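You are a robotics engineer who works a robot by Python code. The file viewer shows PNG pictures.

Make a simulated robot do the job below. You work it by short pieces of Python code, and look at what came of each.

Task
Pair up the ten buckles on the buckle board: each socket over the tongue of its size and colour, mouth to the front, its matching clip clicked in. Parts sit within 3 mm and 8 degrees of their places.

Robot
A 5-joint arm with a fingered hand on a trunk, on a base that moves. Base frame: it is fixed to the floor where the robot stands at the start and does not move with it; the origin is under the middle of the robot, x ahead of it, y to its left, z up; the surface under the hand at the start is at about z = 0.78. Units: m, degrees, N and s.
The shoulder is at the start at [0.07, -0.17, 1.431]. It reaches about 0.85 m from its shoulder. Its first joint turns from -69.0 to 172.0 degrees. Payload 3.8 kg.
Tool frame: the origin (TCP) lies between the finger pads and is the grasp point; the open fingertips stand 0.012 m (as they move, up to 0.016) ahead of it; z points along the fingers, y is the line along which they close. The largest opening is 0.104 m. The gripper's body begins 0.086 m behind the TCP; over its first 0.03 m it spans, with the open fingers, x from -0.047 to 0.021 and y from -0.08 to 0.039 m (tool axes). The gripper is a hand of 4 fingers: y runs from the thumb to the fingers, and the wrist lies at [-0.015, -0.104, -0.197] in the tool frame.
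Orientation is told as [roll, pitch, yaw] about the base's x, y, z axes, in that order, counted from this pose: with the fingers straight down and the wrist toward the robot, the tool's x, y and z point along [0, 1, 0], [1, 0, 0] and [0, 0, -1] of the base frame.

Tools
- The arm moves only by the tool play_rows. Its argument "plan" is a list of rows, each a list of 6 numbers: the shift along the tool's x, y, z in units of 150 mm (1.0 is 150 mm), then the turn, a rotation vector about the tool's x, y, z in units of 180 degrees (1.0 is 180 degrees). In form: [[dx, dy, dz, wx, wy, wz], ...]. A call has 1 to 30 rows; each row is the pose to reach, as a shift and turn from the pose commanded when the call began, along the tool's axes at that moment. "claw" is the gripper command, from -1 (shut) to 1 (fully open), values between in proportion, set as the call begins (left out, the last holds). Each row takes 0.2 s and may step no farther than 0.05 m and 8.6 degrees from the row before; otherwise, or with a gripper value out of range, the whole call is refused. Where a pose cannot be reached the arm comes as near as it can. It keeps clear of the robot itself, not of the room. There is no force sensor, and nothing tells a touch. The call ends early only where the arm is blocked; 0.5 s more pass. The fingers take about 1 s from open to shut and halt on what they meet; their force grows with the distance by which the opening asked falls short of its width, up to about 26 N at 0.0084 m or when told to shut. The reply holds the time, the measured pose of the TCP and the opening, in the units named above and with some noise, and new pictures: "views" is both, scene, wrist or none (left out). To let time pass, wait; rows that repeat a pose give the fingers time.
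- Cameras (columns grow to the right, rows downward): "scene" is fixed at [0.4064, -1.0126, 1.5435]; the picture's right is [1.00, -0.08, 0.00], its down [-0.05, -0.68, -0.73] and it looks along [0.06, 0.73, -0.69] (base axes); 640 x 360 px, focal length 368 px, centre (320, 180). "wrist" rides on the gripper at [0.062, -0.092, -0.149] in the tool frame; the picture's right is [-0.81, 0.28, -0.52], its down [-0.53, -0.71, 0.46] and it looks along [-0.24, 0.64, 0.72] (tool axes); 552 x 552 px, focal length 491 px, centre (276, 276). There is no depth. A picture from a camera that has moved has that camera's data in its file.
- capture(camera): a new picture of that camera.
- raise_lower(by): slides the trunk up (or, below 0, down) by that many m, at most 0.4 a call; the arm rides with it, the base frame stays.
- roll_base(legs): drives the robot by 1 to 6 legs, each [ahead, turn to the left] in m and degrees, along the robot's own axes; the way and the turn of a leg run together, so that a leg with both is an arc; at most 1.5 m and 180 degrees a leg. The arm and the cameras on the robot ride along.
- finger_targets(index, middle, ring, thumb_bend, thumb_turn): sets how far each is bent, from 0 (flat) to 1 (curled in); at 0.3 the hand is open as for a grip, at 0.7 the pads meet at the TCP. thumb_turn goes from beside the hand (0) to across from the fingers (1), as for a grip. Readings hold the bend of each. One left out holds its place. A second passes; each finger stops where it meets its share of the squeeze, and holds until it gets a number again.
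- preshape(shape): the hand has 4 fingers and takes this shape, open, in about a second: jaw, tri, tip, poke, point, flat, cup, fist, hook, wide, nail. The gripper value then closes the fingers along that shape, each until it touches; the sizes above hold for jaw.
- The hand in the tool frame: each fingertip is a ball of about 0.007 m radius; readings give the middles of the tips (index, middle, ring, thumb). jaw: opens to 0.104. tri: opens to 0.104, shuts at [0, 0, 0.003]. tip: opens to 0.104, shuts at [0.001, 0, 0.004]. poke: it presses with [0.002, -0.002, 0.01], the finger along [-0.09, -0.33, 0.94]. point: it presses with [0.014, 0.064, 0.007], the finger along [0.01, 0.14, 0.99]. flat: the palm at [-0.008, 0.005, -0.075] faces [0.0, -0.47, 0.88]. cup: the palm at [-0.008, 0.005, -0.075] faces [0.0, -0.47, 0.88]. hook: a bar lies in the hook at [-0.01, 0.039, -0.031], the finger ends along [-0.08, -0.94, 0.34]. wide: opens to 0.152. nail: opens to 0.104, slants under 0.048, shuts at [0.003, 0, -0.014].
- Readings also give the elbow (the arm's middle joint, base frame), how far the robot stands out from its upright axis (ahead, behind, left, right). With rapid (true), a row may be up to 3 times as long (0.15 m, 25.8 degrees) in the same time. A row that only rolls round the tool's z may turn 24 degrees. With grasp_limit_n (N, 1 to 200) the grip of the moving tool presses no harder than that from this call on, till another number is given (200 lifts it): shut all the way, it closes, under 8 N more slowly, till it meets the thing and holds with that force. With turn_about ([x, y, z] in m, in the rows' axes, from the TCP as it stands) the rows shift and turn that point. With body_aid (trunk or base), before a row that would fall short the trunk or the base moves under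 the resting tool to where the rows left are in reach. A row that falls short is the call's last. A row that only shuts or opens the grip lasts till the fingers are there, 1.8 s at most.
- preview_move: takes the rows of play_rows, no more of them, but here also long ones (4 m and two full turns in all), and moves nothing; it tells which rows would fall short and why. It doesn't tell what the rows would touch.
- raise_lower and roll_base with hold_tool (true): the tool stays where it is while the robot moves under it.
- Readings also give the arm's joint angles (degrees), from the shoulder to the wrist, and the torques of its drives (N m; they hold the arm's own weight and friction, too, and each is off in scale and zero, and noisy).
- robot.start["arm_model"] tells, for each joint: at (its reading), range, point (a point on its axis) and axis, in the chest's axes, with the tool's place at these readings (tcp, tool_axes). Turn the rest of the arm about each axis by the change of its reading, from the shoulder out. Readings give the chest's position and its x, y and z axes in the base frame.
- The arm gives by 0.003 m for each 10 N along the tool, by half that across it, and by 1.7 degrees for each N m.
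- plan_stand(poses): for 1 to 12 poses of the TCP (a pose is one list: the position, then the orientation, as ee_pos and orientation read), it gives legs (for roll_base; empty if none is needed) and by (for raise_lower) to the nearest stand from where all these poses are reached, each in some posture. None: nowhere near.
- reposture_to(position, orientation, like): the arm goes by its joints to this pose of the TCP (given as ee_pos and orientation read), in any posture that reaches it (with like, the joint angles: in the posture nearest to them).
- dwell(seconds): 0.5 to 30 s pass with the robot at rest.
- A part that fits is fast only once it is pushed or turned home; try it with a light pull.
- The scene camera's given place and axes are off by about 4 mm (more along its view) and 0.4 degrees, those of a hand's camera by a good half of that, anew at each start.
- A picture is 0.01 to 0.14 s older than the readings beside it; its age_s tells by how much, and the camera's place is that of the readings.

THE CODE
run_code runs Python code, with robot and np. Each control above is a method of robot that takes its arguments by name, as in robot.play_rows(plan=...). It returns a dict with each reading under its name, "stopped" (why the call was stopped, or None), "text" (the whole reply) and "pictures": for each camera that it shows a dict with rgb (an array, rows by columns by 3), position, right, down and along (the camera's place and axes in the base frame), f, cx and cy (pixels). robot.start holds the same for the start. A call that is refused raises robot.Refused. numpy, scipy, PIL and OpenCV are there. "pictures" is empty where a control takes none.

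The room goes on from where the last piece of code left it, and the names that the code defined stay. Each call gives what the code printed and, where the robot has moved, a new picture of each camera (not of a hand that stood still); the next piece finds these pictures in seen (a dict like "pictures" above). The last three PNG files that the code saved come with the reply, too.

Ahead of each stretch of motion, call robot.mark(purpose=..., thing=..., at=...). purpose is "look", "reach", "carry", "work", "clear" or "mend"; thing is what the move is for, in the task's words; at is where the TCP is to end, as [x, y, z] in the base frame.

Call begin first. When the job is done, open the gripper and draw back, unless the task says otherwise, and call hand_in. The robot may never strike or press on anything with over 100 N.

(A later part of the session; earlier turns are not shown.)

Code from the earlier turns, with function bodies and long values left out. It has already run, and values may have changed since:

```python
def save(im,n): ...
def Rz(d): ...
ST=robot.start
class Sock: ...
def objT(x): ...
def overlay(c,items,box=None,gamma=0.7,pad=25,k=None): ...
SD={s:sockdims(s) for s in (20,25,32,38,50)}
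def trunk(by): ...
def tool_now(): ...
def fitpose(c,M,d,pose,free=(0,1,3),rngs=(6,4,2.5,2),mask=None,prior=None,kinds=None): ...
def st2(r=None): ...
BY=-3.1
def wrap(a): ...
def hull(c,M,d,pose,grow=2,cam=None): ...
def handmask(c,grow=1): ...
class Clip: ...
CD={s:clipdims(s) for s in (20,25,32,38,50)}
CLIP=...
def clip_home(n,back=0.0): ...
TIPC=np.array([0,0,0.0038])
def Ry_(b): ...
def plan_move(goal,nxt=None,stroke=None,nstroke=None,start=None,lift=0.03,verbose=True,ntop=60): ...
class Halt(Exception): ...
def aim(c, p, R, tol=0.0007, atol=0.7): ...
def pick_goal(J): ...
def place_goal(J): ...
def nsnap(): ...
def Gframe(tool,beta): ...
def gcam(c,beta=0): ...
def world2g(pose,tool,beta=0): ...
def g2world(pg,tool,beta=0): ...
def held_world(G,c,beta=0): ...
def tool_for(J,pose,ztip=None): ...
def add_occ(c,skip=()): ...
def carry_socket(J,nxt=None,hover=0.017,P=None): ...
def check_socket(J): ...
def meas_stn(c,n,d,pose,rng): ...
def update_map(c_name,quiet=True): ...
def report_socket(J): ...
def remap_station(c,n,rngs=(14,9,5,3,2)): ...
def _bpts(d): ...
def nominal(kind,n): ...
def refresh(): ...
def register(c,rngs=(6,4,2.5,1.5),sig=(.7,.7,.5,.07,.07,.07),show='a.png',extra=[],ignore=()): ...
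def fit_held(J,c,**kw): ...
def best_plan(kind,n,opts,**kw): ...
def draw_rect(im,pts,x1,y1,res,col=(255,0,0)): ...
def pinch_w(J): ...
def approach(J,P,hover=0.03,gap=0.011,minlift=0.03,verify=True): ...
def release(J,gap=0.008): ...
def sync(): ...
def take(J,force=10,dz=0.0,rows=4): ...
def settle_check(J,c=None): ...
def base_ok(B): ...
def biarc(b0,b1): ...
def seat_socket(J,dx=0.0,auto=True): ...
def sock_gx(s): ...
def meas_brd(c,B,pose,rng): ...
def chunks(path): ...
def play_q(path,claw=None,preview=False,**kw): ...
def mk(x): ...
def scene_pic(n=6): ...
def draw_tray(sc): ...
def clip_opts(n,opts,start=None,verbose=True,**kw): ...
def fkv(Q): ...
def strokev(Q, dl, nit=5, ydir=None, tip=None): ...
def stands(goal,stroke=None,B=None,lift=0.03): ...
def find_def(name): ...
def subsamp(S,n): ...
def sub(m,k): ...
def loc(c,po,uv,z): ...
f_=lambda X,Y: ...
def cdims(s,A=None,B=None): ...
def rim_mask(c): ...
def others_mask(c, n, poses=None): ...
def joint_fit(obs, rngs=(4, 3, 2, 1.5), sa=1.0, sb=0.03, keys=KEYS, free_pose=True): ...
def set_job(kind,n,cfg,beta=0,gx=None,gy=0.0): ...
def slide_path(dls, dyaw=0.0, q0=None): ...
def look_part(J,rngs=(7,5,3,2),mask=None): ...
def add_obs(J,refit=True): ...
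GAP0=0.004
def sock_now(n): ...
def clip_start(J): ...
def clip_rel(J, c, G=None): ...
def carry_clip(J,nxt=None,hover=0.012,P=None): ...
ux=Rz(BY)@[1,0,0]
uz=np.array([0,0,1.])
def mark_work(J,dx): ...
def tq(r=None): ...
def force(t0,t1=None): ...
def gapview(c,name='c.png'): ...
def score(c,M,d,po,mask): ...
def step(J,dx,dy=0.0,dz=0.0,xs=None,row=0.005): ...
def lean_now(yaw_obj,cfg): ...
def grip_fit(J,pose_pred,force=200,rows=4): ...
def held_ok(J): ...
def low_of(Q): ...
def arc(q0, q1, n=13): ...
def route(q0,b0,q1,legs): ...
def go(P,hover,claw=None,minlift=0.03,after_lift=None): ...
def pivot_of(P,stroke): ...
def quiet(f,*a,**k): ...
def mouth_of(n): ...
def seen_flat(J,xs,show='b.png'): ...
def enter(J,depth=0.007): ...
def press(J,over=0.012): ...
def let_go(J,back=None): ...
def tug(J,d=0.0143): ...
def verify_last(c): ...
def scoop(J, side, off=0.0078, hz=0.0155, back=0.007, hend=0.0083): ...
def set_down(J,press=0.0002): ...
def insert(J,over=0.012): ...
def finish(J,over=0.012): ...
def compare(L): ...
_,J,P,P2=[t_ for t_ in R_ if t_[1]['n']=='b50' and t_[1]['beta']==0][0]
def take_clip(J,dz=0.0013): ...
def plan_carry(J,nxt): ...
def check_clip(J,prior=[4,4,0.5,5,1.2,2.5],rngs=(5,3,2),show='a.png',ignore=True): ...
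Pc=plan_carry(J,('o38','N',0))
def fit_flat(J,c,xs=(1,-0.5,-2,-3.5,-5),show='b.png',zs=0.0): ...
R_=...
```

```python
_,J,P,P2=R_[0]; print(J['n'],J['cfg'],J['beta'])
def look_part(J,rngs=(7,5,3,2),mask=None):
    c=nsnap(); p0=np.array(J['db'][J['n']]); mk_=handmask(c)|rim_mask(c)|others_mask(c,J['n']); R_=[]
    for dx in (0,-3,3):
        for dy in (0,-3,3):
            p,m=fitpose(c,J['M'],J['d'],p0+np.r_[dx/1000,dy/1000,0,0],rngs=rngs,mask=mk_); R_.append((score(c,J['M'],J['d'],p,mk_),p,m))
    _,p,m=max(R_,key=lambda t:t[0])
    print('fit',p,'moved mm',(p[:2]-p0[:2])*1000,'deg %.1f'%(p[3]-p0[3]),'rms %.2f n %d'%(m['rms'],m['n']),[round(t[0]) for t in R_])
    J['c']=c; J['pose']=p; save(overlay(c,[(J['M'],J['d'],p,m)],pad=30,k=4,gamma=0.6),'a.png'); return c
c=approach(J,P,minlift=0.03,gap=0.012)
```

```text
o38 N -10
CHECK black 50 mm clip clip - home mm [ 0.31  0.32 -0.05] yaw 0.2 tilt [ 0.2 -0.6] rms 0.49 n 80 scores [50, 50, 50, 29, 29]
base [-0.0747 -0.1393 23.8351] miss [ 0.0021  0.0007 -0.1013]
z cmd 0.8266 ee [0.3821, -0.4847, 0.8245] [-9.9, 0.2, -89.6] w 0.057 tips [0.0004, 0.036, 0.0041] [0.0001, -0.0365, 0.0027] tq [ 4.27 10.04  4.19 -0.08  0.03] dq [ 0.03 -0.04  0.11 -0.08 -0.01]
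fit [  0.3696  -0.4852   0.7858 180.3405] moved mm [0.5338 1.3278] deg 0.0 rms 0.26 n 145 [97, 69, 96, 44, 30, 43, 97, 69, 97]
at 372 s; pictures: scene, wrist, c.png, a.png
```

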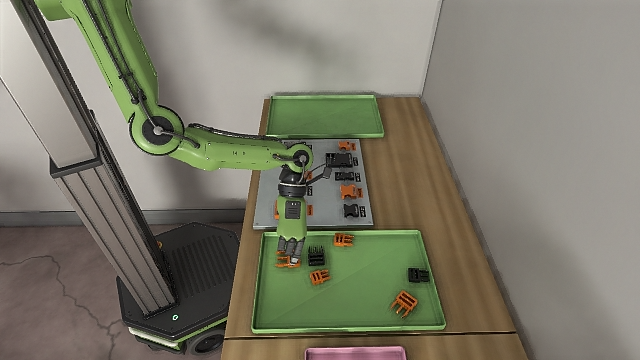

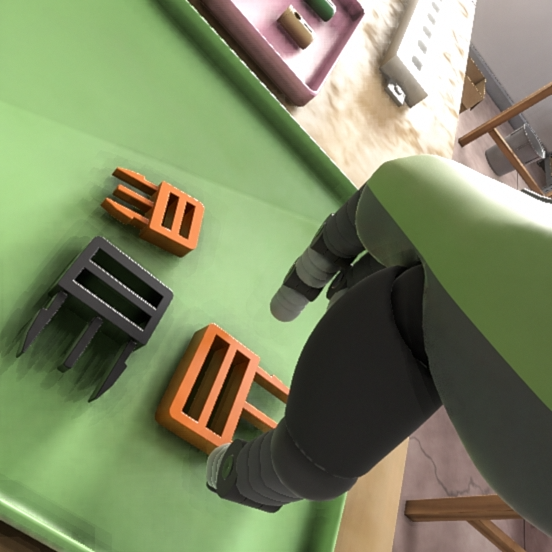

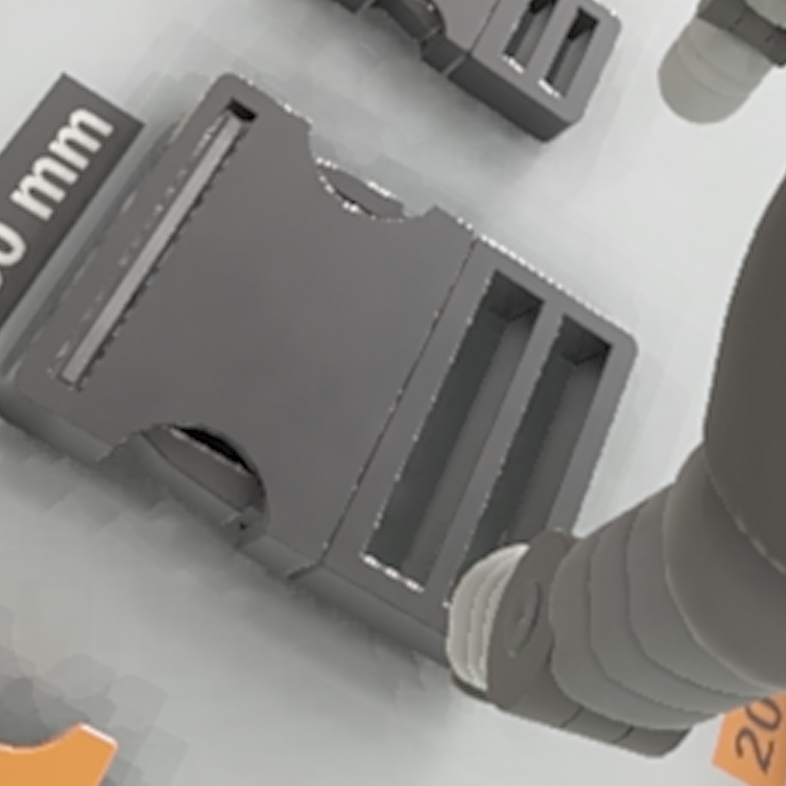

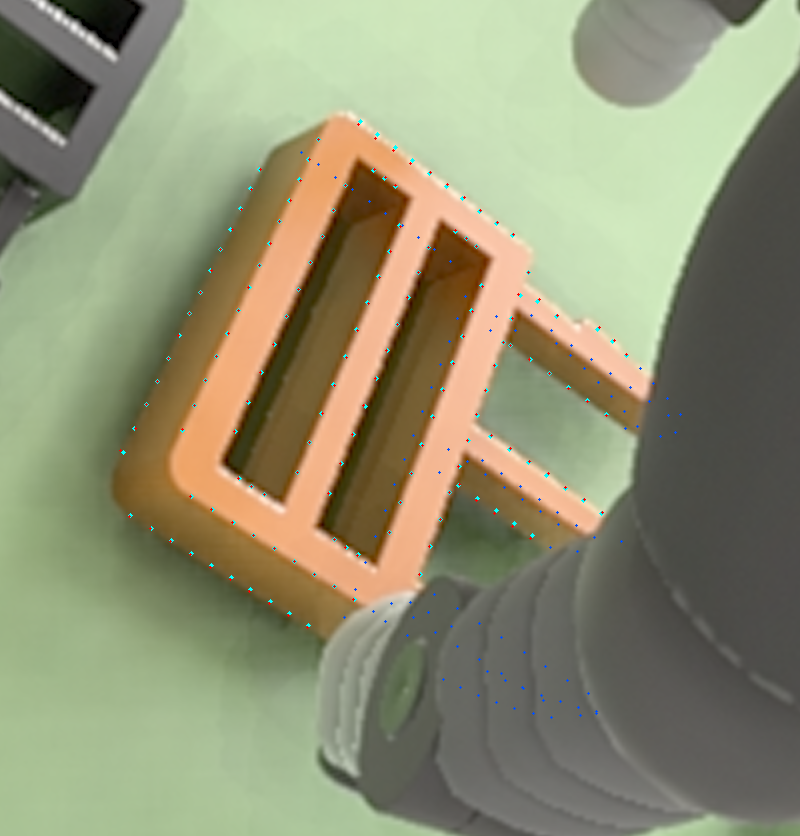

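```python
c=J['c']
for n in ('b32','o20'):
    p,m=fitpose(c,Clip,CD[int(n[1:])],CLIP[n],rngs=(5,3,2)); print(n,p,(p-CLIP[n])[:2]*1000,m['rms']); 
take_clip(J,0.0015)
if held_ok(J):
    Pc=plan_carry(J,('b32','F',10))
    if Pc['c']<10: carry_clip(J,P=Pc,hover=0.014)
```

```text
b32 [ 0.44   -0.4808  0.7858 89.224 ] [0.439  1.3807] 0.2575342566579782
o20 [ 0.4479 -0.5421  0.7858 14.7474] [0.4289 1.271 ] 0.3509432633741146
aim: shift mm [  0.9599  -0.7237 -27.2553] yaw -0.01 tilt [-0.1024  0.0782]
z cmd 0.7994 ee [0.3819, -0.4858, 0.7973] [-9.9, 0.2, -89.6] w 0.057 tips [0.0004, 0.036, 0.0041] [0.0001, -0.0365, 0.0027] tq [ 4.12 10.19  4.08 -0.08  0.04] dq [ 0.03 -0.04 -0.09  0.12 -0.01]
z cmd 0.7994 ee [0.382, -0.4858, 0.7968] [-9.9, 0.2, -89.6] w 0.0353 tips [-0.0006, 0.0258, 0.0036] [-0.0002, -0.0277, 0.0023] tq [ 3.84 10.49  4.4  -0.13  0.03] dq [ 0.03 -0.04 -0.09  0.22 -0.01]
expected [ 12.5   0.  -11.6] [-0.1  0.1 -0.1]
scores [51, 30, 28, 16]
held mm [ 12.7  -0.8 -11.4] deg [-1.6  0.4 -0.7] rms 0.26 n 80 [0.23 0.32 0.26 0.32 0.4  0.46]
held True
cost 9.8 (5.6) legs [[0.0, 42.5]] base [-0.0756 -0.1397 66.3598] q [-55.8  56.9  62.7  33.9  33.3] H 1.377 Hc 1.444 base wall 0.099 sens [array([-0.546, -0.004]), np.float64(-0.002), np.float64(2.998)]
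pivot -5.9
base [-0.0744 -0.1391 66.2289] miss [ 0.0012  0.0006 -0.1309]
z cmd 0.8192 ee [0.4824, -0.273, 0.8193] [-10.0, 0.2, 88.4] w 0.0364 tips [0.0037, 0.0263, 0.0042] [0.0039, -0.0285, 0.0036] tq [-6.21  8.5   0.78  0.47 -0.04] dq [-0.09  0.31 -0.11  0.08  0.11]
held mm [ 12.1  -1.8 -11.6] deg [-2.4 -0.6 -0.1] rms 0.58 n 59 [0.49 0.42 0.44 0.33 0.41 0.86]
register dv [-0.51  0.01 -1.77 -0.02 -0.04  0.04] sd [0.05 0.09 0.13] rms 0.19 {'b38': 46, 'o20': 58, 'o32': 54, 'b25': 54, 'o50': 32, 'o38': 38, 'B': 31, 'sb25': 77, 'so20': 86, 'so38': 31}
face - mouth mm [-32.99  -2.04  11.96] prong tips [-3.42 -2.36 12.07] yaw -0.62 (socket 0.04) pitch up 0.2 roll -0.8
pivot over the stroke [-5.8659]
at 384 s; pictures: scene, wrist, b.png, a.png
```

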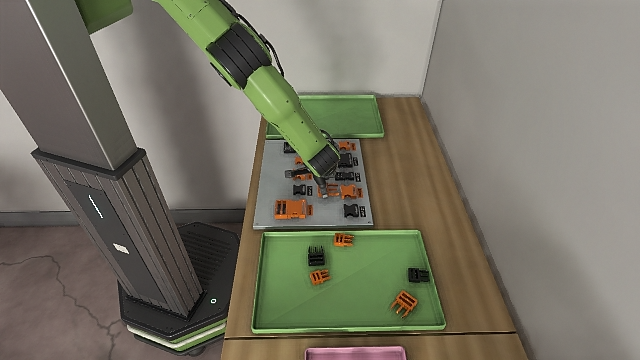

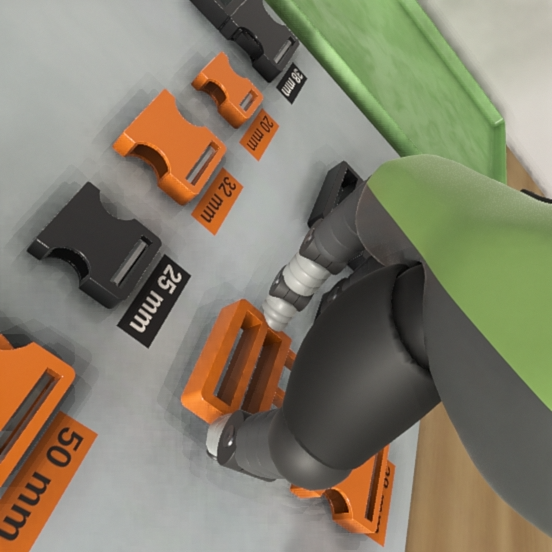

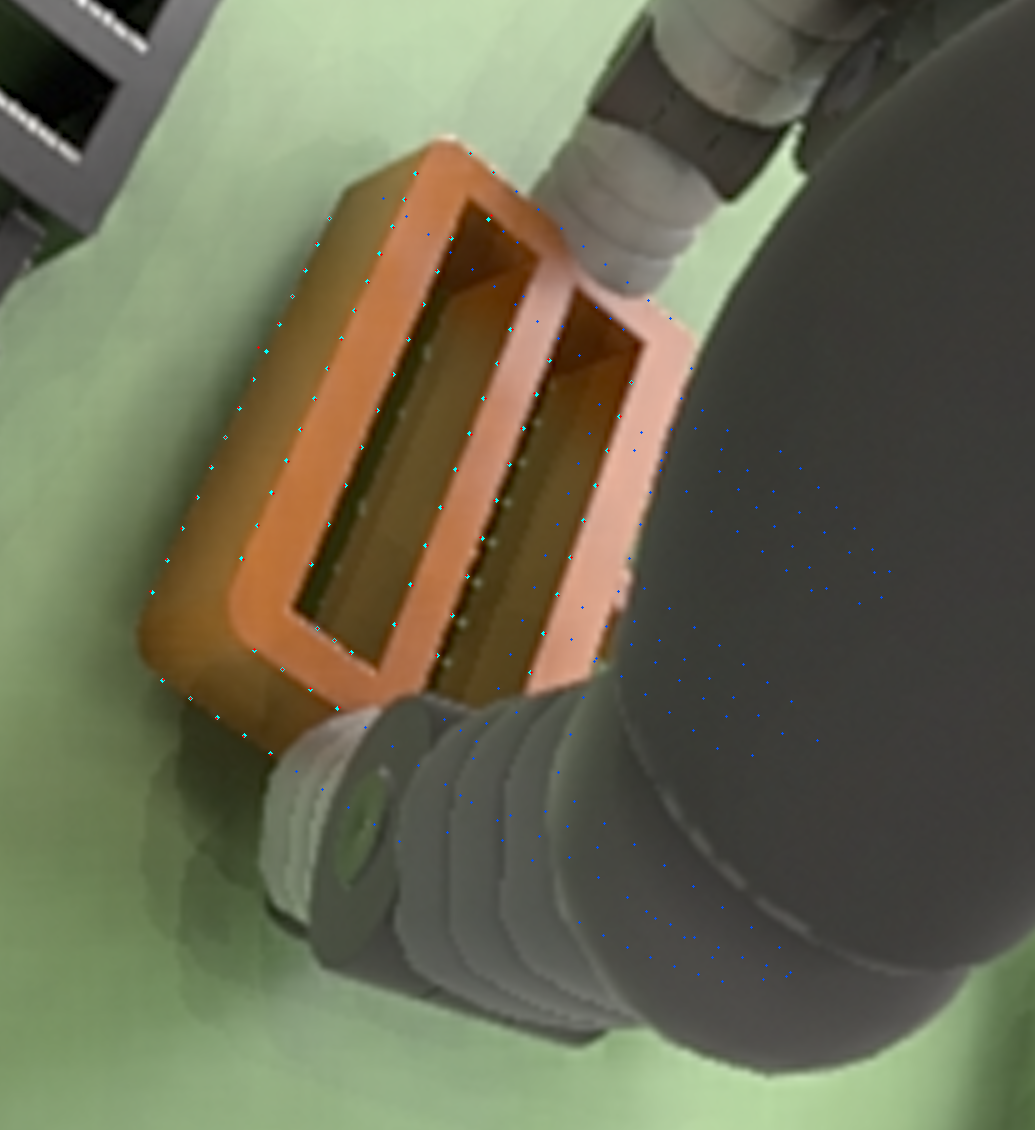

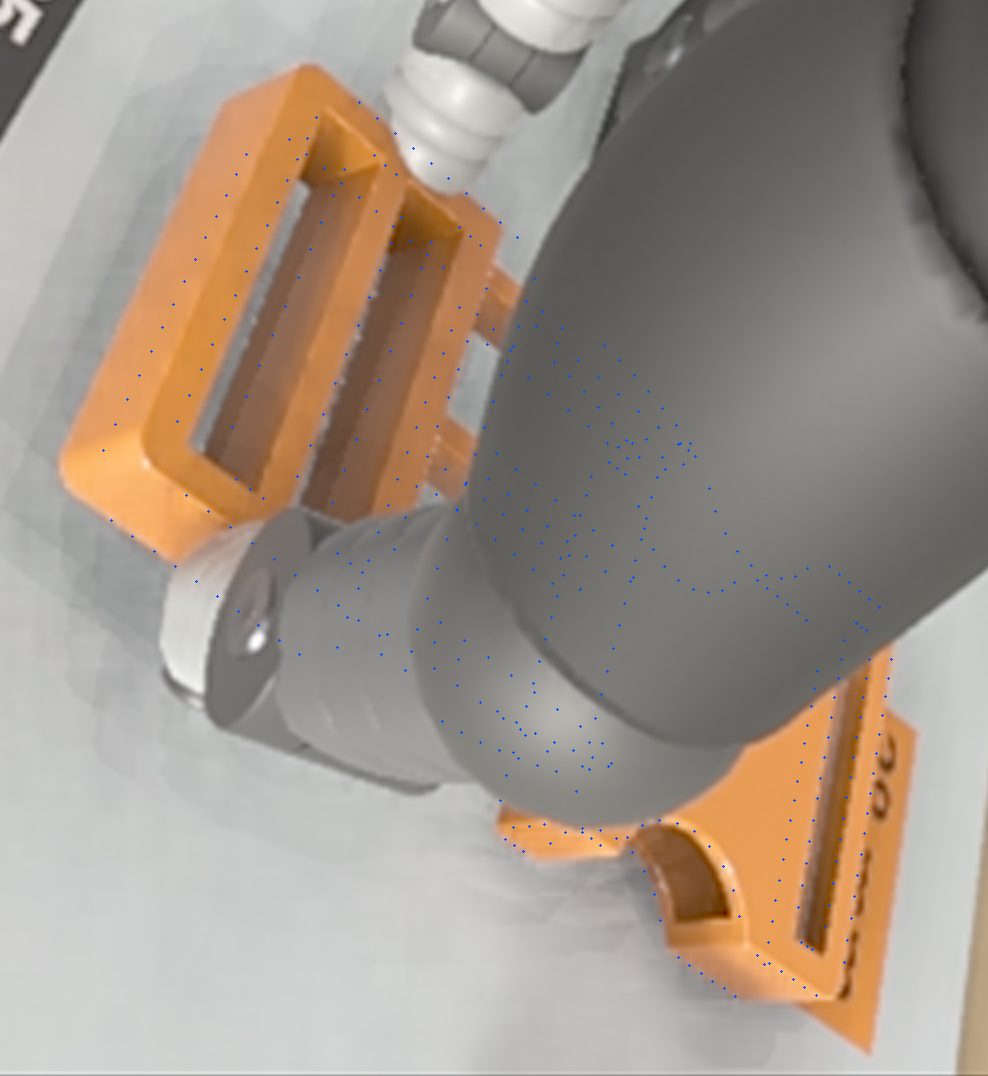

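```python
def check_clip(J,prior=[4,4,0.5,5,1.2,2.5],rngs=(3,2),show='a.png',ignore=True):
    c=nsnap(); gc=gcam(c,J['beta']); mk_=handmask(c); R_=[]
    for dx in (0,-2,2,-4,4,-6,6):
        for dyaw in (0,-3,3):
            G=J['G_pick'].copy(); G[0]+=dx/1000; G[3]+=dyaw
            G,m=fitpose(gc,J['M'],J['d'],G,free=(0,1,3),rngs=(4,2.5),prior=[4,4,0.5,5,1.2,2.5],mask=mk_); R_.append((score(gc,J['M'],J['d'],G,mk_),G))
    J['G']=max(R_,key=lambda t:t[0])[1]; print('scores',sorted({round(t[0]) for t in R_})[::-1][:5])
    fit_held(J,c,prior=prior,rngs=rngs,show=None); register(c,show=None,ignore=(J['n'],) if ignore else ()); J['c']=c
    o,hw,Rw=clip_rel(J,c)
    if show: save(overlay(c,[(Clip,J['d'],(hw[:3],Rw),None),(Sock,SD[J['s']],sock_now(J['n']),None)],pad=25,k=4,gamma=0.6),show)
    return o
o=check_clip(J,ignore=False)
```

```text
scores [41, 40, 35, 26, 24]
held mm [  7.3  -1.3 -12. ] deg [-0.2 -0.5  3. ] rms 0.43 n 93 [0.22 0.27 0.32 0.25 0.33 0.38]
register dv [-0.51  0.01 -1.77 -0.01 -0.04  0.04] sd [0.05 0.09 0.13] rms 0.19 {'b38': 45, 'o20': 57, 'o32': 52, 'b25': 54, 'o50': 32, 'o38': 38, 'B': 31, 'sb25': 78, 'so20': 86, 'so38': 31}
face - mouth mm [-37.84  -1.64  11.54] prong tips [-8.31 -0.87 10.04] yaw 1.49 (socket 0.04) pitch up -2.9 roll -0.7
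at 384 s; pictures: a.png
```

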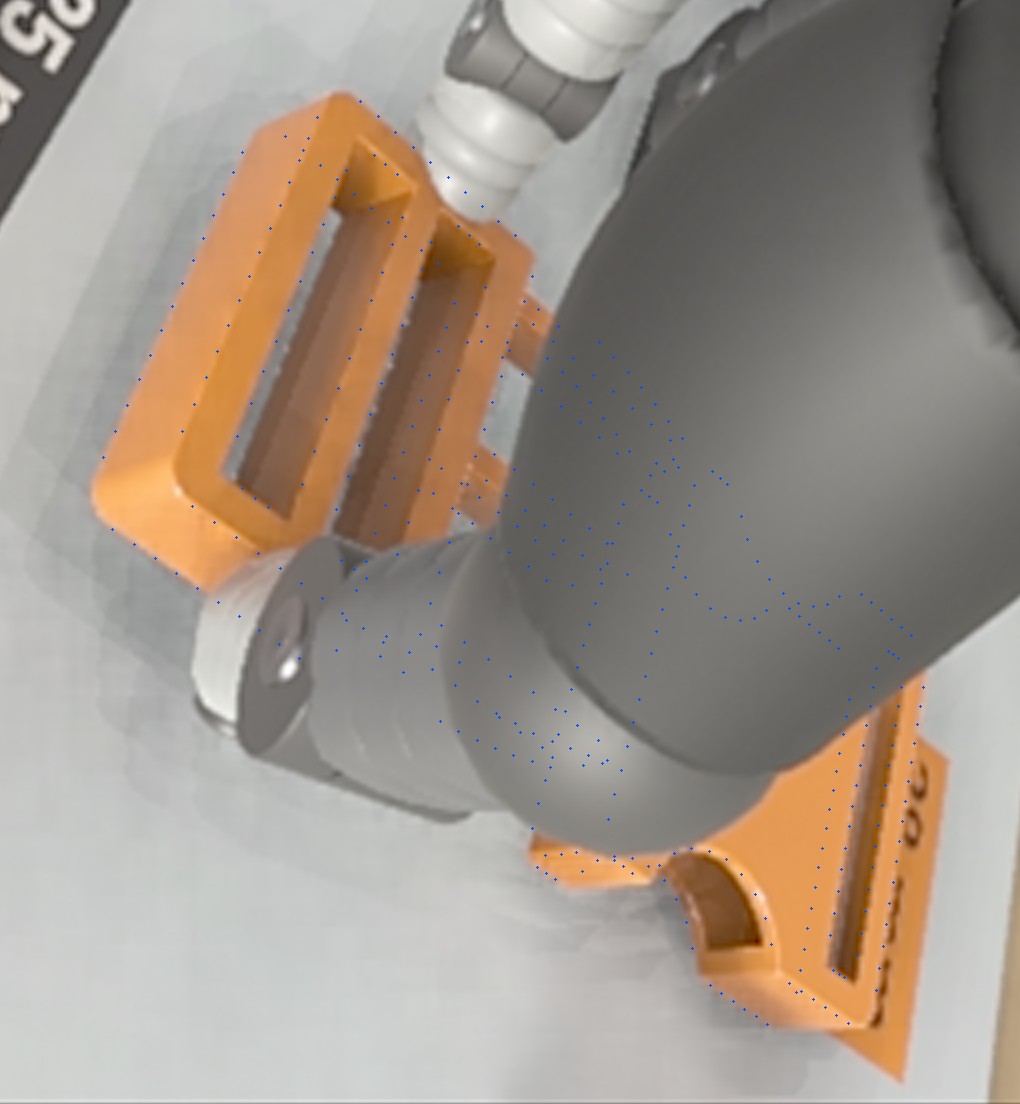

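```python
print(insert(J))
```

```text
aim: shift mm [  0.0897   1.5742 -12.063 ] yaw -1.01 tilt [-0.  0.]
z cmd 0.8071 ee [0.4807, -0.2723, 0.8058] [-10.1, 0.2, 87.2] w 0.0364 tips [0.0037, 0.0263, 0.0042] [0.0039, -0.0285, 0.0036] tq [-5.18  8.64  0.21  0.31 -0.02] dq [-0.03  0.09  0.02 -0.13  0.16]
scores [55, 54, 23, 22, 21]
held mm [  8.1  -0.7 -11.8] deg [ 0.1  0.2 -0. ] rms 0.33 n 92 [0.23 0.29 0.32 0.26 0.38 0.39]
register dv [-0.32  0.48 -0.64  0.06 -0.06  0.02] sd [0.06 0.09 0.12] rms 0.20 {'b38': 43, 'o20': 58, 'o32': 51, 'b25': 53, 'o50': 29, 'o38': 36, 'B': 34, 'sb25': 86, 'so20': 89}
face - mouth mm [-38.47   0.72   0.07] prong tips [-8.89  1.03  0.14] yaw 0.60 (socket 0.04) pitch up 0.1 roll 0.2
enter: gap 8.9 dy -0.9 dz -0.3 dyaw 0.0
force [ 0.3 -0.3  1.8] ee [0.4959, -0.2727, 0.8055]
clip - home mm [-22.14   0.61  -0.15] yaw 0.8 tilt [ 0.4 -0.6] rms 0.31 n 91 scores [55, 55, 55, 31, 31, 33]
entered True
pressed: force [16.3  0.2 -1. ] pivot -5.7 ee [0.5219, -0.2758, 0.807] tips [0.0064, 0.0259, 0.0042] [0.0073, -0.0281, 0.0026]
clip - home mm [ 0.9  -0.28 -0.04] yaw -0.6 tilt [ 0.1 -0.8] rms 0.34 n 93 scores [57, 56, 32, 31, 31, 37, 33]
pulled 15.9: force [-3.2 -0.3  3.6] ee [0.5172, -0.2749, 0.8051]
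clip - home mm [-0.02  0.07 -0.14] yaw 1.0 tilt [ 0.1 -0.8] rms 0.33 n 93 scores [58, 58, 58, 31, 31, 32, 32]
eased: force [ 4.2 -0.2  1.9]
z cmd 0.8067 ee [0.5218, -0.2753, 0.806] [-16.8, -0.2, 87.6] w 0.0555 tips [-0.0005, 0.0343, 0.0041] [0.0002, -0.0343, 0.0032] tq [-5.69 11.04  0.26  0.51  0.05] dq [ 0.34 -0.15 -0.41  0.29 -0.29]
clip - home mm [ 0.33 -0.27 -0.19] yaw 0.3 tilt [ 0.4 -0.1] rms 0.33 n 119 scores [74, 74, 74, 39, 38]
True
at 392 s; pictures: scene, wrist, a.png, b.png
```

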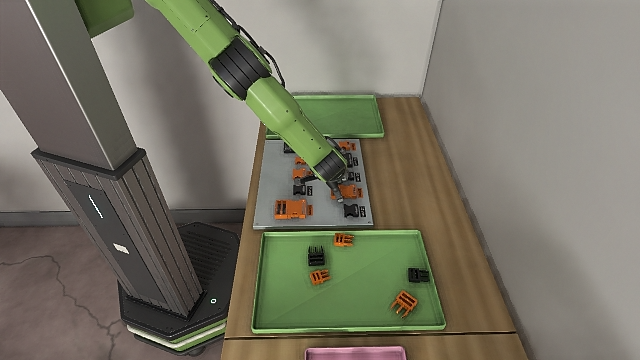

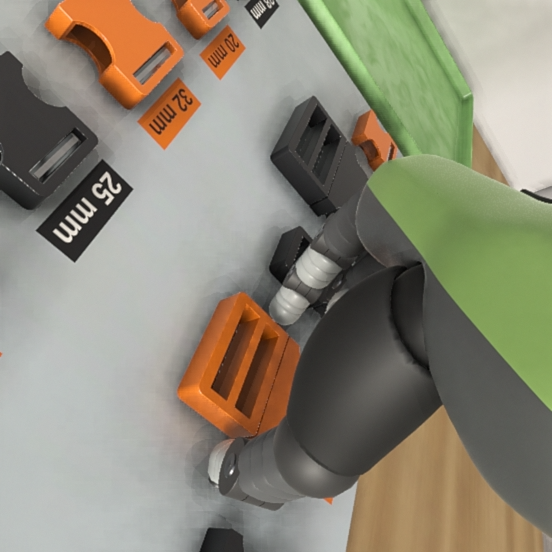

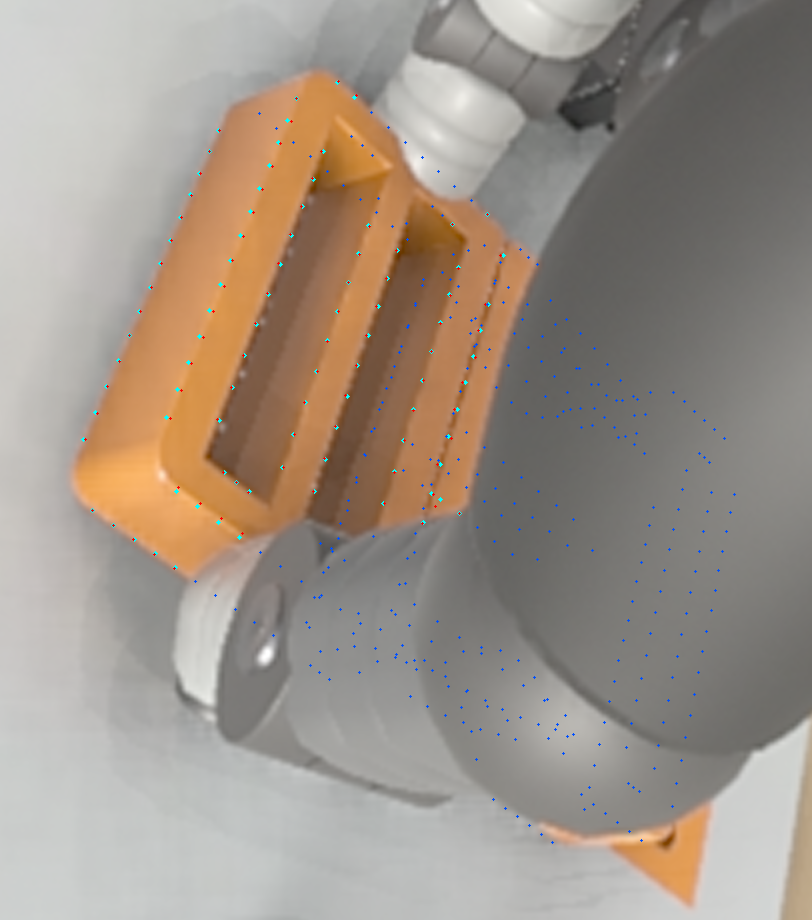

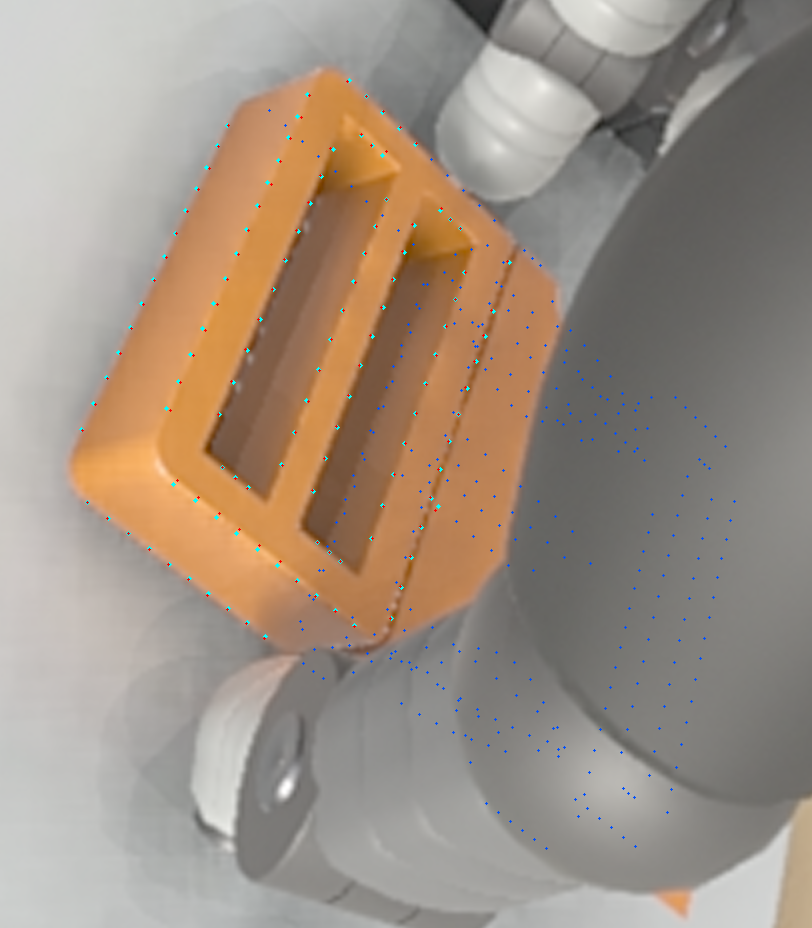

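```python
R_=compare([('b32',[('F',5),('F',10),('F',20),('F',30)]),('o32',[('N',20),('N',30)]),('b25',[('N',-20),('N',-30)]),('o25',[('N',0),('N',-15),('N',10)])])
```

```text
b32 F 5 total 7.7 | legs [[0.0, -5.0], [0.05, -26.0]] base [-0.04 -0.1  35.23] q [-43.  52.  62.   6.  82.] H 1.40/1.44 | legs [] base [-0.04 -0.1  35.23] q [ -6.  32.  75. -89. 128.] H 1.40 pivot -2.2
b32 F 10 total 7.7 | legs [[-0.0, -7.5], [-0.03, -12.53]] base [-0.09 -0.16 46.21] q [-37.  47.  48.  14.  87.] H 1.42/1.47 | legs [] base [-0.09 -0.16 46.21] q [ -2.  32.  59. -80. 138.] H 1.44 pivot -2.4
b32 F 20 total 8.7 | legs [[0.01, -17.5], [-0.04, -0.11]] base [-0.1  -0.16 48.62] q [-36.  47.  35.  33.  95.] H 1.40/1.45 | legs [] base [-0.1  -0.16 48.62] q [-13.  36.  76. -83. 151.] H 1.40 pivot 0.3
b32 F 30 total 10.5 | legs [[0.01, -17.5], [-0.04, -0.11]] base [-0.1  -0.16 48.62] q [-34.  48.  27.  48. 101.] H 1.37/1.42 | legs [] base [-0.1  -0.16 48.62] q [-24.  43.  95. -91. 163.] H 1.32 pivot 1.0
o32 N 30 total 11.3 | legs [[-0.14, 0.0]] base [-0.13 -0.26 66.23] q [-42.  58.  18.  15. 162.] H 1.26/1.42 | legs [] base [-0.13 -0.26 66.23] q [-61.  87.  87.  39.  86.] H 1.25 pivot -4.1
o32 N 20 total 13.2 | legs [[0.03, -12.5]] base [-0.06 -0.11 53.73] q [-60.  69.  26.  20. 166.] H 1.20/1.42 | legs [[-0.16, 0.0]] base [-0.16 -0.25 53.73] q [-56. 102.  96.  29.  86.] H 1.21 pivot -5.5
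b25 N -20 total 14.9 | legs [[-0.18, 67.5], [-0.02, -73.89]] base [-0.04 -0.33 59.85] q [-48.  70.  37.  51.  41.] H 1.25/1.42 | legs [[0.0, 0.0], [0.0, 0.0]] base [-0.04 -0.33 59.85] q [-50.  46. 128. -35.  13.] H 1.29 pivot 0.2
b25 N -30 total 15.6 | legs [[-0.19, 25.0], [0.01, -34.75]] base [-0.11 -0.32 56.49] q [-43.  77.  34.  50.  39.] H 1.18/1.42 | legs [[0.0, 0.0], [0.0, 0.0]] base [-0.11 -0.32 56.49] q [-41.  41. 115. -29.  -1.] H 1.32 pivot -1.7
o25 N -15 total 5.1 | legs [] base [-0.08 -0.14 66.23] q [-46.  49.  20.  63.  31.] H 1.34/1.42 | legs [[0.0, 7.5]] base [-0.08 -0.14 73.73] q [-49.  62.  83.   3.  43.] H 1.36 pivot -4.1
o25 N 0 total 5.9 | legs [] base [-0.08 -0.14 66.23] q [-58.  58.  24.  74.  49.] H 1.27/1.42 | legs [[0.0, 7.5]] base [-0.08 -0.14 73.73] q [-56.  74.  79.  19.  64.] H 1.32 pivot -5.6
o25 N 10 total 8.5 | legs [[0.01, 22.5], [-0.14, -3.63]] base [-0.08 -0.28 85.11] q [-55.  48.  15.  79.  61.] H 1.29/1.42 | legs [] base [-0.08 -0.28 85.11] q [-55.  79.  70.  29.  83.] H 1.28 pivot -5.9
at 392 s; pictures: none, as the robot has not moved
```

```python
R2=clip_opts('o25',[('N',-15),('N',-10),('N',-5)],gx=-0.0125,gy=-0.0235)
for tot,Jx,Px,P2 in R2:
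    yh=Px['goal'][1][:,1]; Q2,db,e=strokev(Px['q'][None],((-0.025*yh)@Rz(Px['base'][2]))[None],nit=10); print(Jx['beta'],'drag pivot',db,e,np.round(Q2-Px['q'],1))
```

```text
o25 N -15 total 5.7 | legs [] base [-0.08 -0.14 66.23] q [-46.  49.  14.  69.  31.] H 1.33/1.42 base | legs [[0.0, 5.0]] base [-0.08 -0.14 71.23] q [-50.  66.  87.   0.  45.] H 1.34/1.38
o25 N -10 total 5.9 | legs [[-0.08, 0.0]] base [-0.11 -0.21 66.23] q [-51.  55.  33.  56.  40.] H 1.33/1.42 base | legs [[0.0, 15.0]] base [-0.11 -0.21 81.23] q [-50.  68.  76.   9.  58.] H 1.34/1.37
o25 N -5 total 6.3 | legs [[-0.08, 0.0]] base [-0.11 -0.21 66.23] q [-54.  58.  33.  60.  46.] H 1.31/1.42 base | legs [[0.04, 10.0]] base [-0.09 -0.17 76.23] q [-54.  72.  78.  14.  61.] H 1.32/1.36
-15 drag pivot [-10.8613] [0.0039] [[ 12.3  -4.4 -21.7   9.5 -12.8]]
-10 drag pivot [-2.3872] [0.] [[ 2.  -2.2 -6.2  3.9 -3.7]]
-5 drag pivot [-2.3577] [0.] [[ 1.5 -2.2 -5.3  3.1 -3.6]]
at 392 s; pictures: none, as the robot has not moved
```

```python
_,J,P,P2=[t_ for t_ in R2 if t_[1]['beta']==-10][0]
c=approach(J,P,minlift=0.03,gap=0.011)
```

```text
CHECK orange 38 mm clip clip - home mm [ 0.33 -0.37 -0.12] yaw 0.3 tilt [ 0.4 -0.2] rms 0.26 n 134 scores [86, 86, 75, 38, 42]
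base [-0.1059 -0.207  66.2417] miss [0.0001 0.001  0.0081]
z cmd 0.8266 ee [0.4977, -0.4656, 0.825] [-10.2, -0.1, 77.2] w 0.0435 tips [-0.0005, 0.0293, 0.0038] [-0.0007, -0.0287, 0.0033] tq [-6.89 10.29 -0.96  0.43  0.  ] dq [ 0.16 -0.06 -0.23  0.14 -0.32]
fit [  0.5155  -0.4414   0.7858 -12.5115] moved mm [-0.4922  0.7067] deg 0.4 rms 0.39 n 166 [106, 81, 106, 106, 76, 58, 57, 39, 56]
at 398 s; pictures: scene, wrist, c.png, a.png
```

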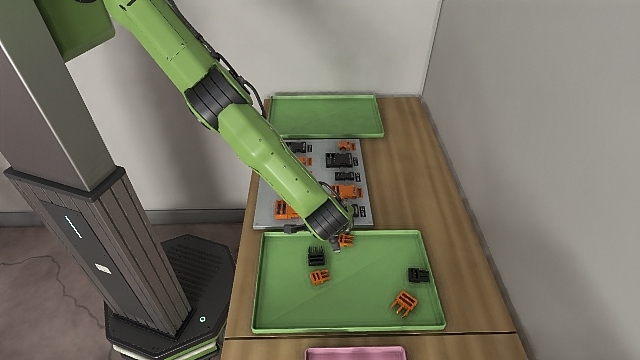

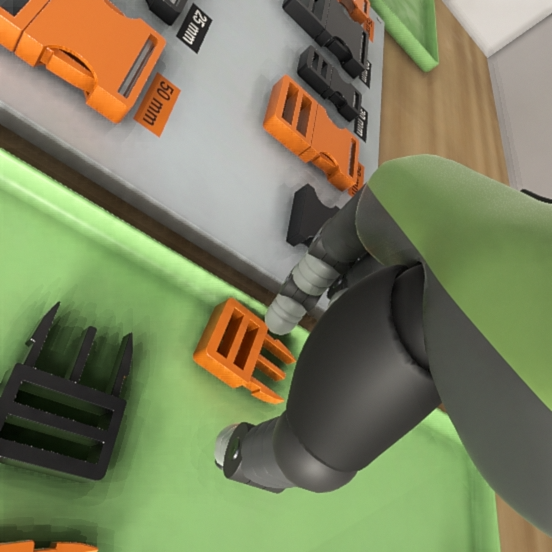

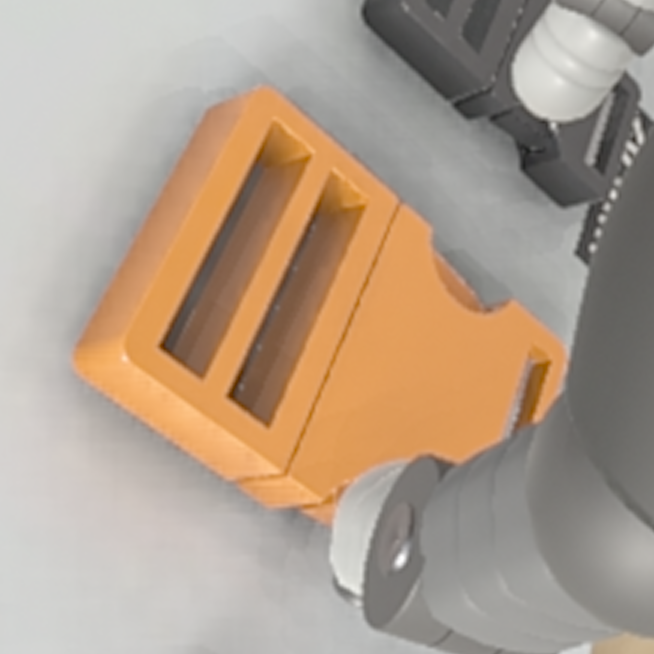

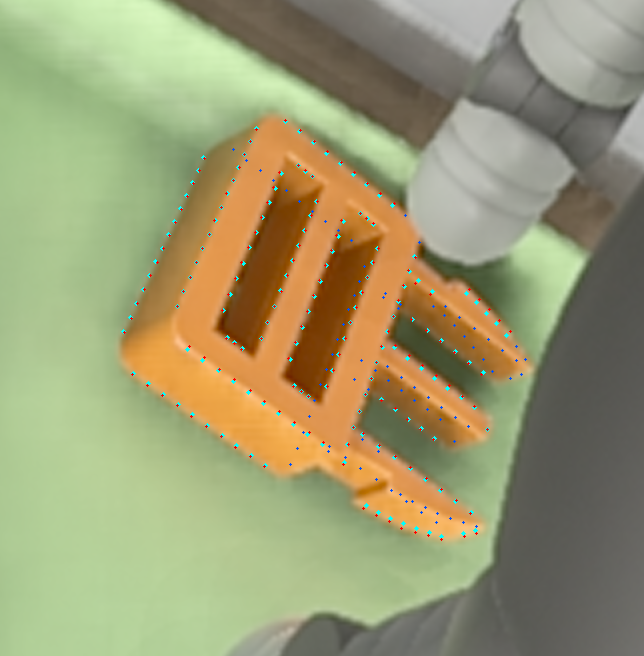

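```python
c=J['c']; pt,Rt=c['toolfit']; ft=np.array(ST['fingertips'][0]); t,Ro=objT(J['pose']); fl=Ro.T@(pt+Rt@ft-t); print('index in clip frame',fl*1000)
assert abs(fl[0]+0.0125)<0.003 and 0.002<fl[1]<0.009
T0=tq(); trunk(J['d']['H']+0.007-0.0018-fl[2]); st2(); print('force',force(T0))
yh=Rt[:,1]; p=tool_now()[0]-yh*0.025; robot.mark(purpose='work',thing=J['name'],at=[float(x) for x in p])
Q,db=slide_path([-yh*a+uz*b for a,b in [(0.003,0),(0.009,0),(0.016,0),(0.022,0),(0.025,0),(0.025,0.0055)]]); print(db)
r=play_q(Q); st2()
c=nsnap(); R3=[]
for s_ in (0,0.006,0.012,0.018,0.022,0.025):
    for dyaw in (0,-8,8):
        p0=J['pose']+np.r_[-yh[:2]*s_,0,dyaw]; pp,m=fitpose(c,Clip,J['d'],p0,rngs=(7,5,3,2)); R3.append((score(c,Clip,J['d'],pp,handmask(c)),pp,m))
sc_,pp,m=max(R3,key=lambda t:t[0]); print(pp,(pp-J['pose'])*[1e3,1e3,1e3,1],sc_,m['rms'],m['n'])
save(overlay(c,[(Clip,J['d'],pp,m)],pad=40,k=4,gamma=0.6),'a.png')
```

```text
index in clip frame [-10.9344   2.8918  36.4923]
z cmd 0.8060 ee [0.4979, -0.4638, 0.8071] [-10.2, -0.5, 77.3] w 0.0434 tips [0.0, 0.0275, 0.0039] [-0.0007, -0.0287, 0.0033] tq [-6.41  8.79 -1.54 -0.33 -0.04] dq [ 0.36 -0.06 -0.73  0.84 -0.32]
force [ 1.  -1.6 -5.3]
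[-0.2486 -0.7785 -1.4567 -2.0953 -2.4366 -1.2611]
z cmd 0.8115 ee [0.492, -0.4893, 0.8095] [-11.1, -0.1, 77.3] w 0.0429 tips [-0.0006, 0.027, 0.0032] [0.0001, -0.0301, 0.0035] tq [-8.43 11.44 -1.29  0.45  0.08] dq [-0.07  0.18 -0.35  0.7   0.21]
[  0.5116  -0.4634   0.7858 -12.0512] [ -3.9092 -22.0355   0.       0.4603] 64.19822519172423 0.4329961996648169 112
at 400 s; pictures: scene, wrist, a.png
```

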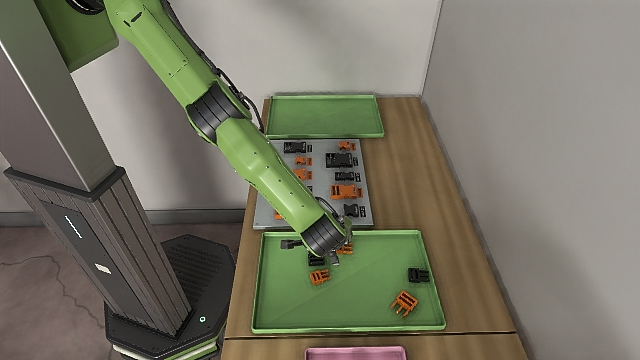

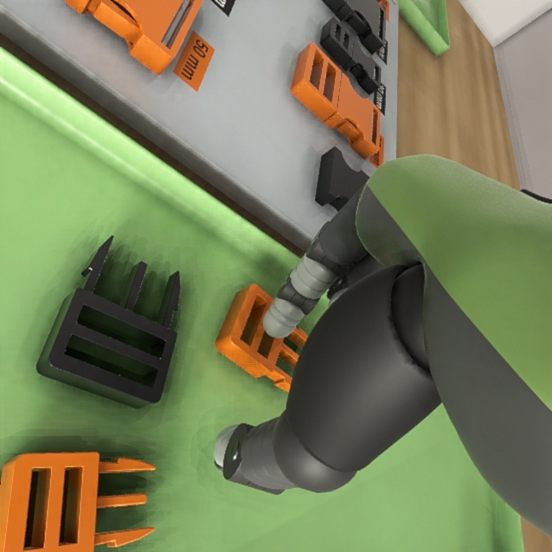

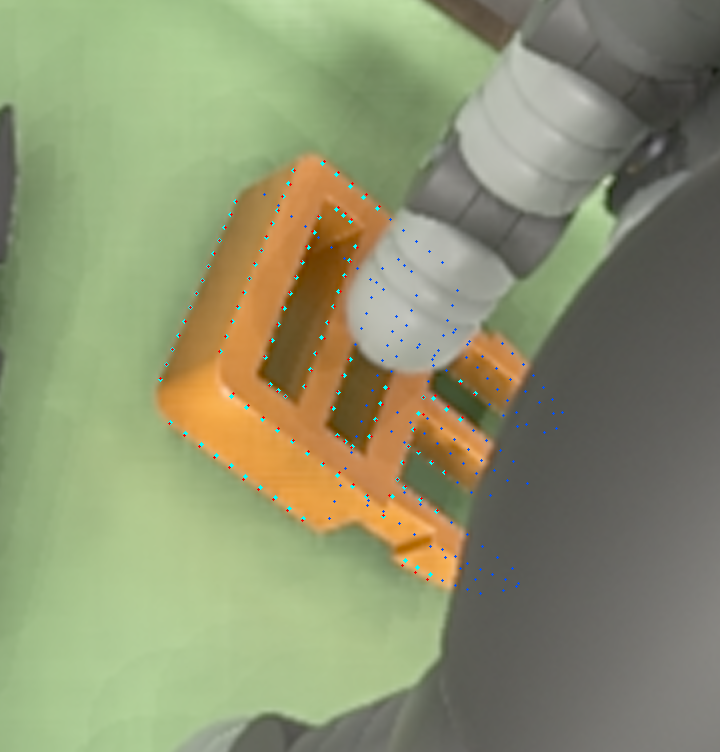

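```python
J['pose']=pp; J['gx']=-0.42*J['d']['Lb']; J['gy']=-0.001; CLIP['o25']=pp.copy(); J['c']=c
pt,Rt=c['toolfit']; t,Ro=objT(pp); tgt=t+Ro@[J['gx'],J['gy'],0.0080]; dl=tgt-(pt+Rt@TIPC); print(dl*1000)
robot.mark(purpose='reach',thing=J['name'],at=[float(x) for x in pt+dl])
h=np.r_[dl[:2],0]; v=np.r_[0,0,dl[2]]
Q,db=slide_path([h*0.18+uz*0.0008,h*0.55+uz*0.001,h*0.9+uz*0.0005,h+v*0.12,h+v*0.6,h+v]); print(db)
r=play_q(Q); st2()
J['beta']=round(lean_now(pp[3],J['cfg']),1); print('beta',J['beta'])
grip_fit(J,pp); CLIP.pop('o25')
```

```text
[  7.6978  26.7647 -13.6968]
[ 0.6514  1.5794  2.1983  1.9385  0.5516 -0.6209]
z cmd 0.7978 ee [0.5012, -0.4623, 0.7969] [-11.7, -0.3, 77.2] w 0.0434 tips [0.0001, 0.0275, 0.004] [-0.0004, -0.0287, 0.0027] tq [-7.79 10.36 -1.04  0.53  0.04] dq [ 0.07  0.2  -0.43  0.75  0.23]
beta -11.9
z cmd 0.7978 ee [0.5011, -0.4628, 0.7968] [-11.7, -0.2, 77.2] w 0.0267 tips [-0.0002, 0.0195, 0.0047] [0.0002, -0.0219, 0.0026] tq [-7.35 10.66 -0.86  0.44  0.04] dq [-0.03  0.2  -0.43  0.75  0.23]
expected [ 10.9   0.  -12. ] [ 0.8 -0.2 -0.2]
scores [47, 46, 31]
held mm [ 12.6  -0.  -11.7] deg [ 0.   0.4 -1.4] rms 0.34 n 78 [0.23 0.31 0.27 0.43 0.53 0.49]
held True
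at 403 s; pictures: scene, wrist, b.png
```

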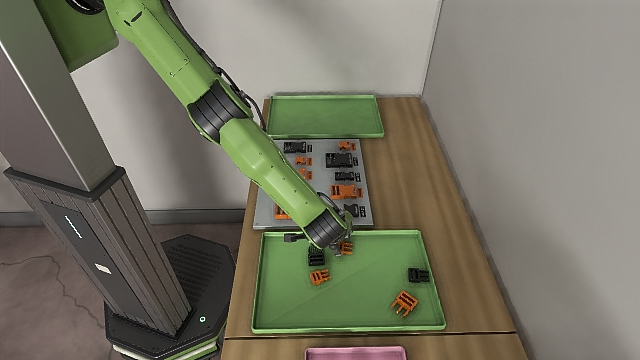

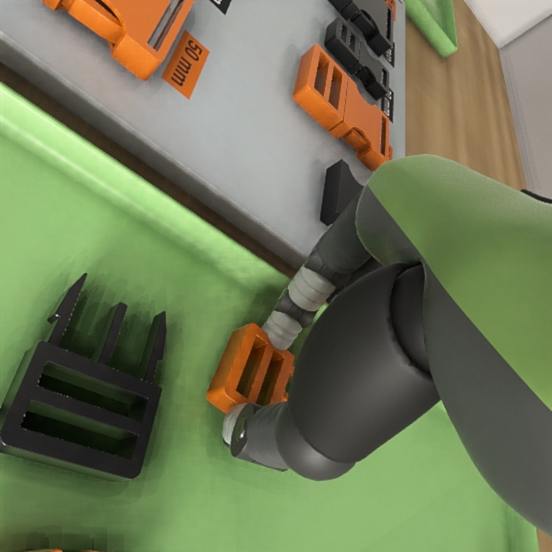

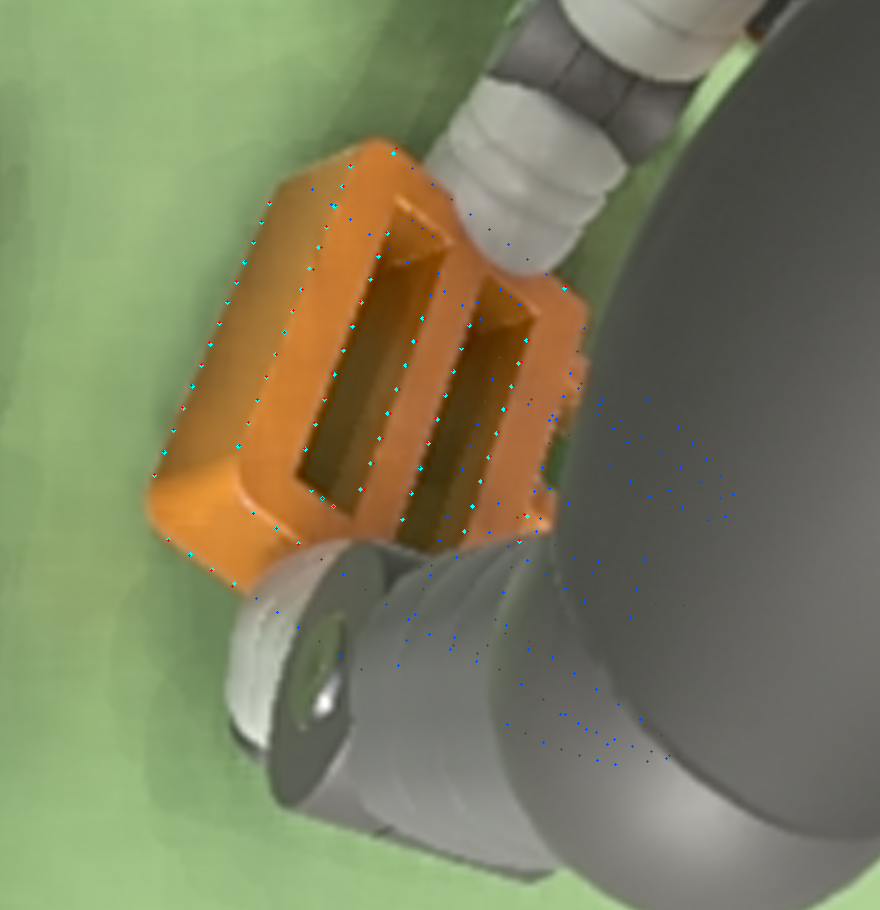

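```python
Pc=plan_carry(J,('b32','F',10))
if Pc['c']<9: carry_clip(J,P=Pc,hover=0.014)
```

```text
cost 7.0 (2.6) legs [[0.0, 15.0]] base [-0.1058 -0.2088 81.2392] q [-49.1  66.6  76.7   6.6  54.8] H 1.341 Hc 1.383 base wall 0.040 sens [array([-0.513, -0.632]), np.float64(-0.001), np.float64(3.004)]
pivot -5.6
base [-0.1052 -0.2084 81.2686] miss [0.0006 0.0004 0.0294]
z cmd 0.8195 ee [0.5061, -0.0591, 0.8172] [-12.0, -0.1, 86.9] w 0.0272 tips [-0.0002, 0.0195, 0.0047] [0.0002, -0.0219, 0.0026] tq [-1.88 10.39  1.1   0.34  0.03] dq [-0.08  0.03  0.1   0.09 -0.18]
scores [46, 45, 26, 25, 23]
held mm [ 11.7  -0.9 -11.1] deg [ 0.1  0.3 -0.6] rms 0.37 n 79 [0.28 0.33 0.37 0.38 0.48 0.54]
register dv [-0.29  0.38 -0.91 -0.02 -0.02  0.07] sd [0.08 0.09 0.15] rms 0.19 {'b38': 47, 'o20': 27, 'o25': 36, 'B': 33, 'so25': 10}
face - mouth mm [-29.23  -1.11  12.6 ] prong tips [-6.15 -0.96 12.86] yaw 0.38 (socket 0.14) pitch up 0.6 roll 0.3
pivot over the stroke [-5.5385]
at 409 s; pictures: scene, wrist, a.png
```

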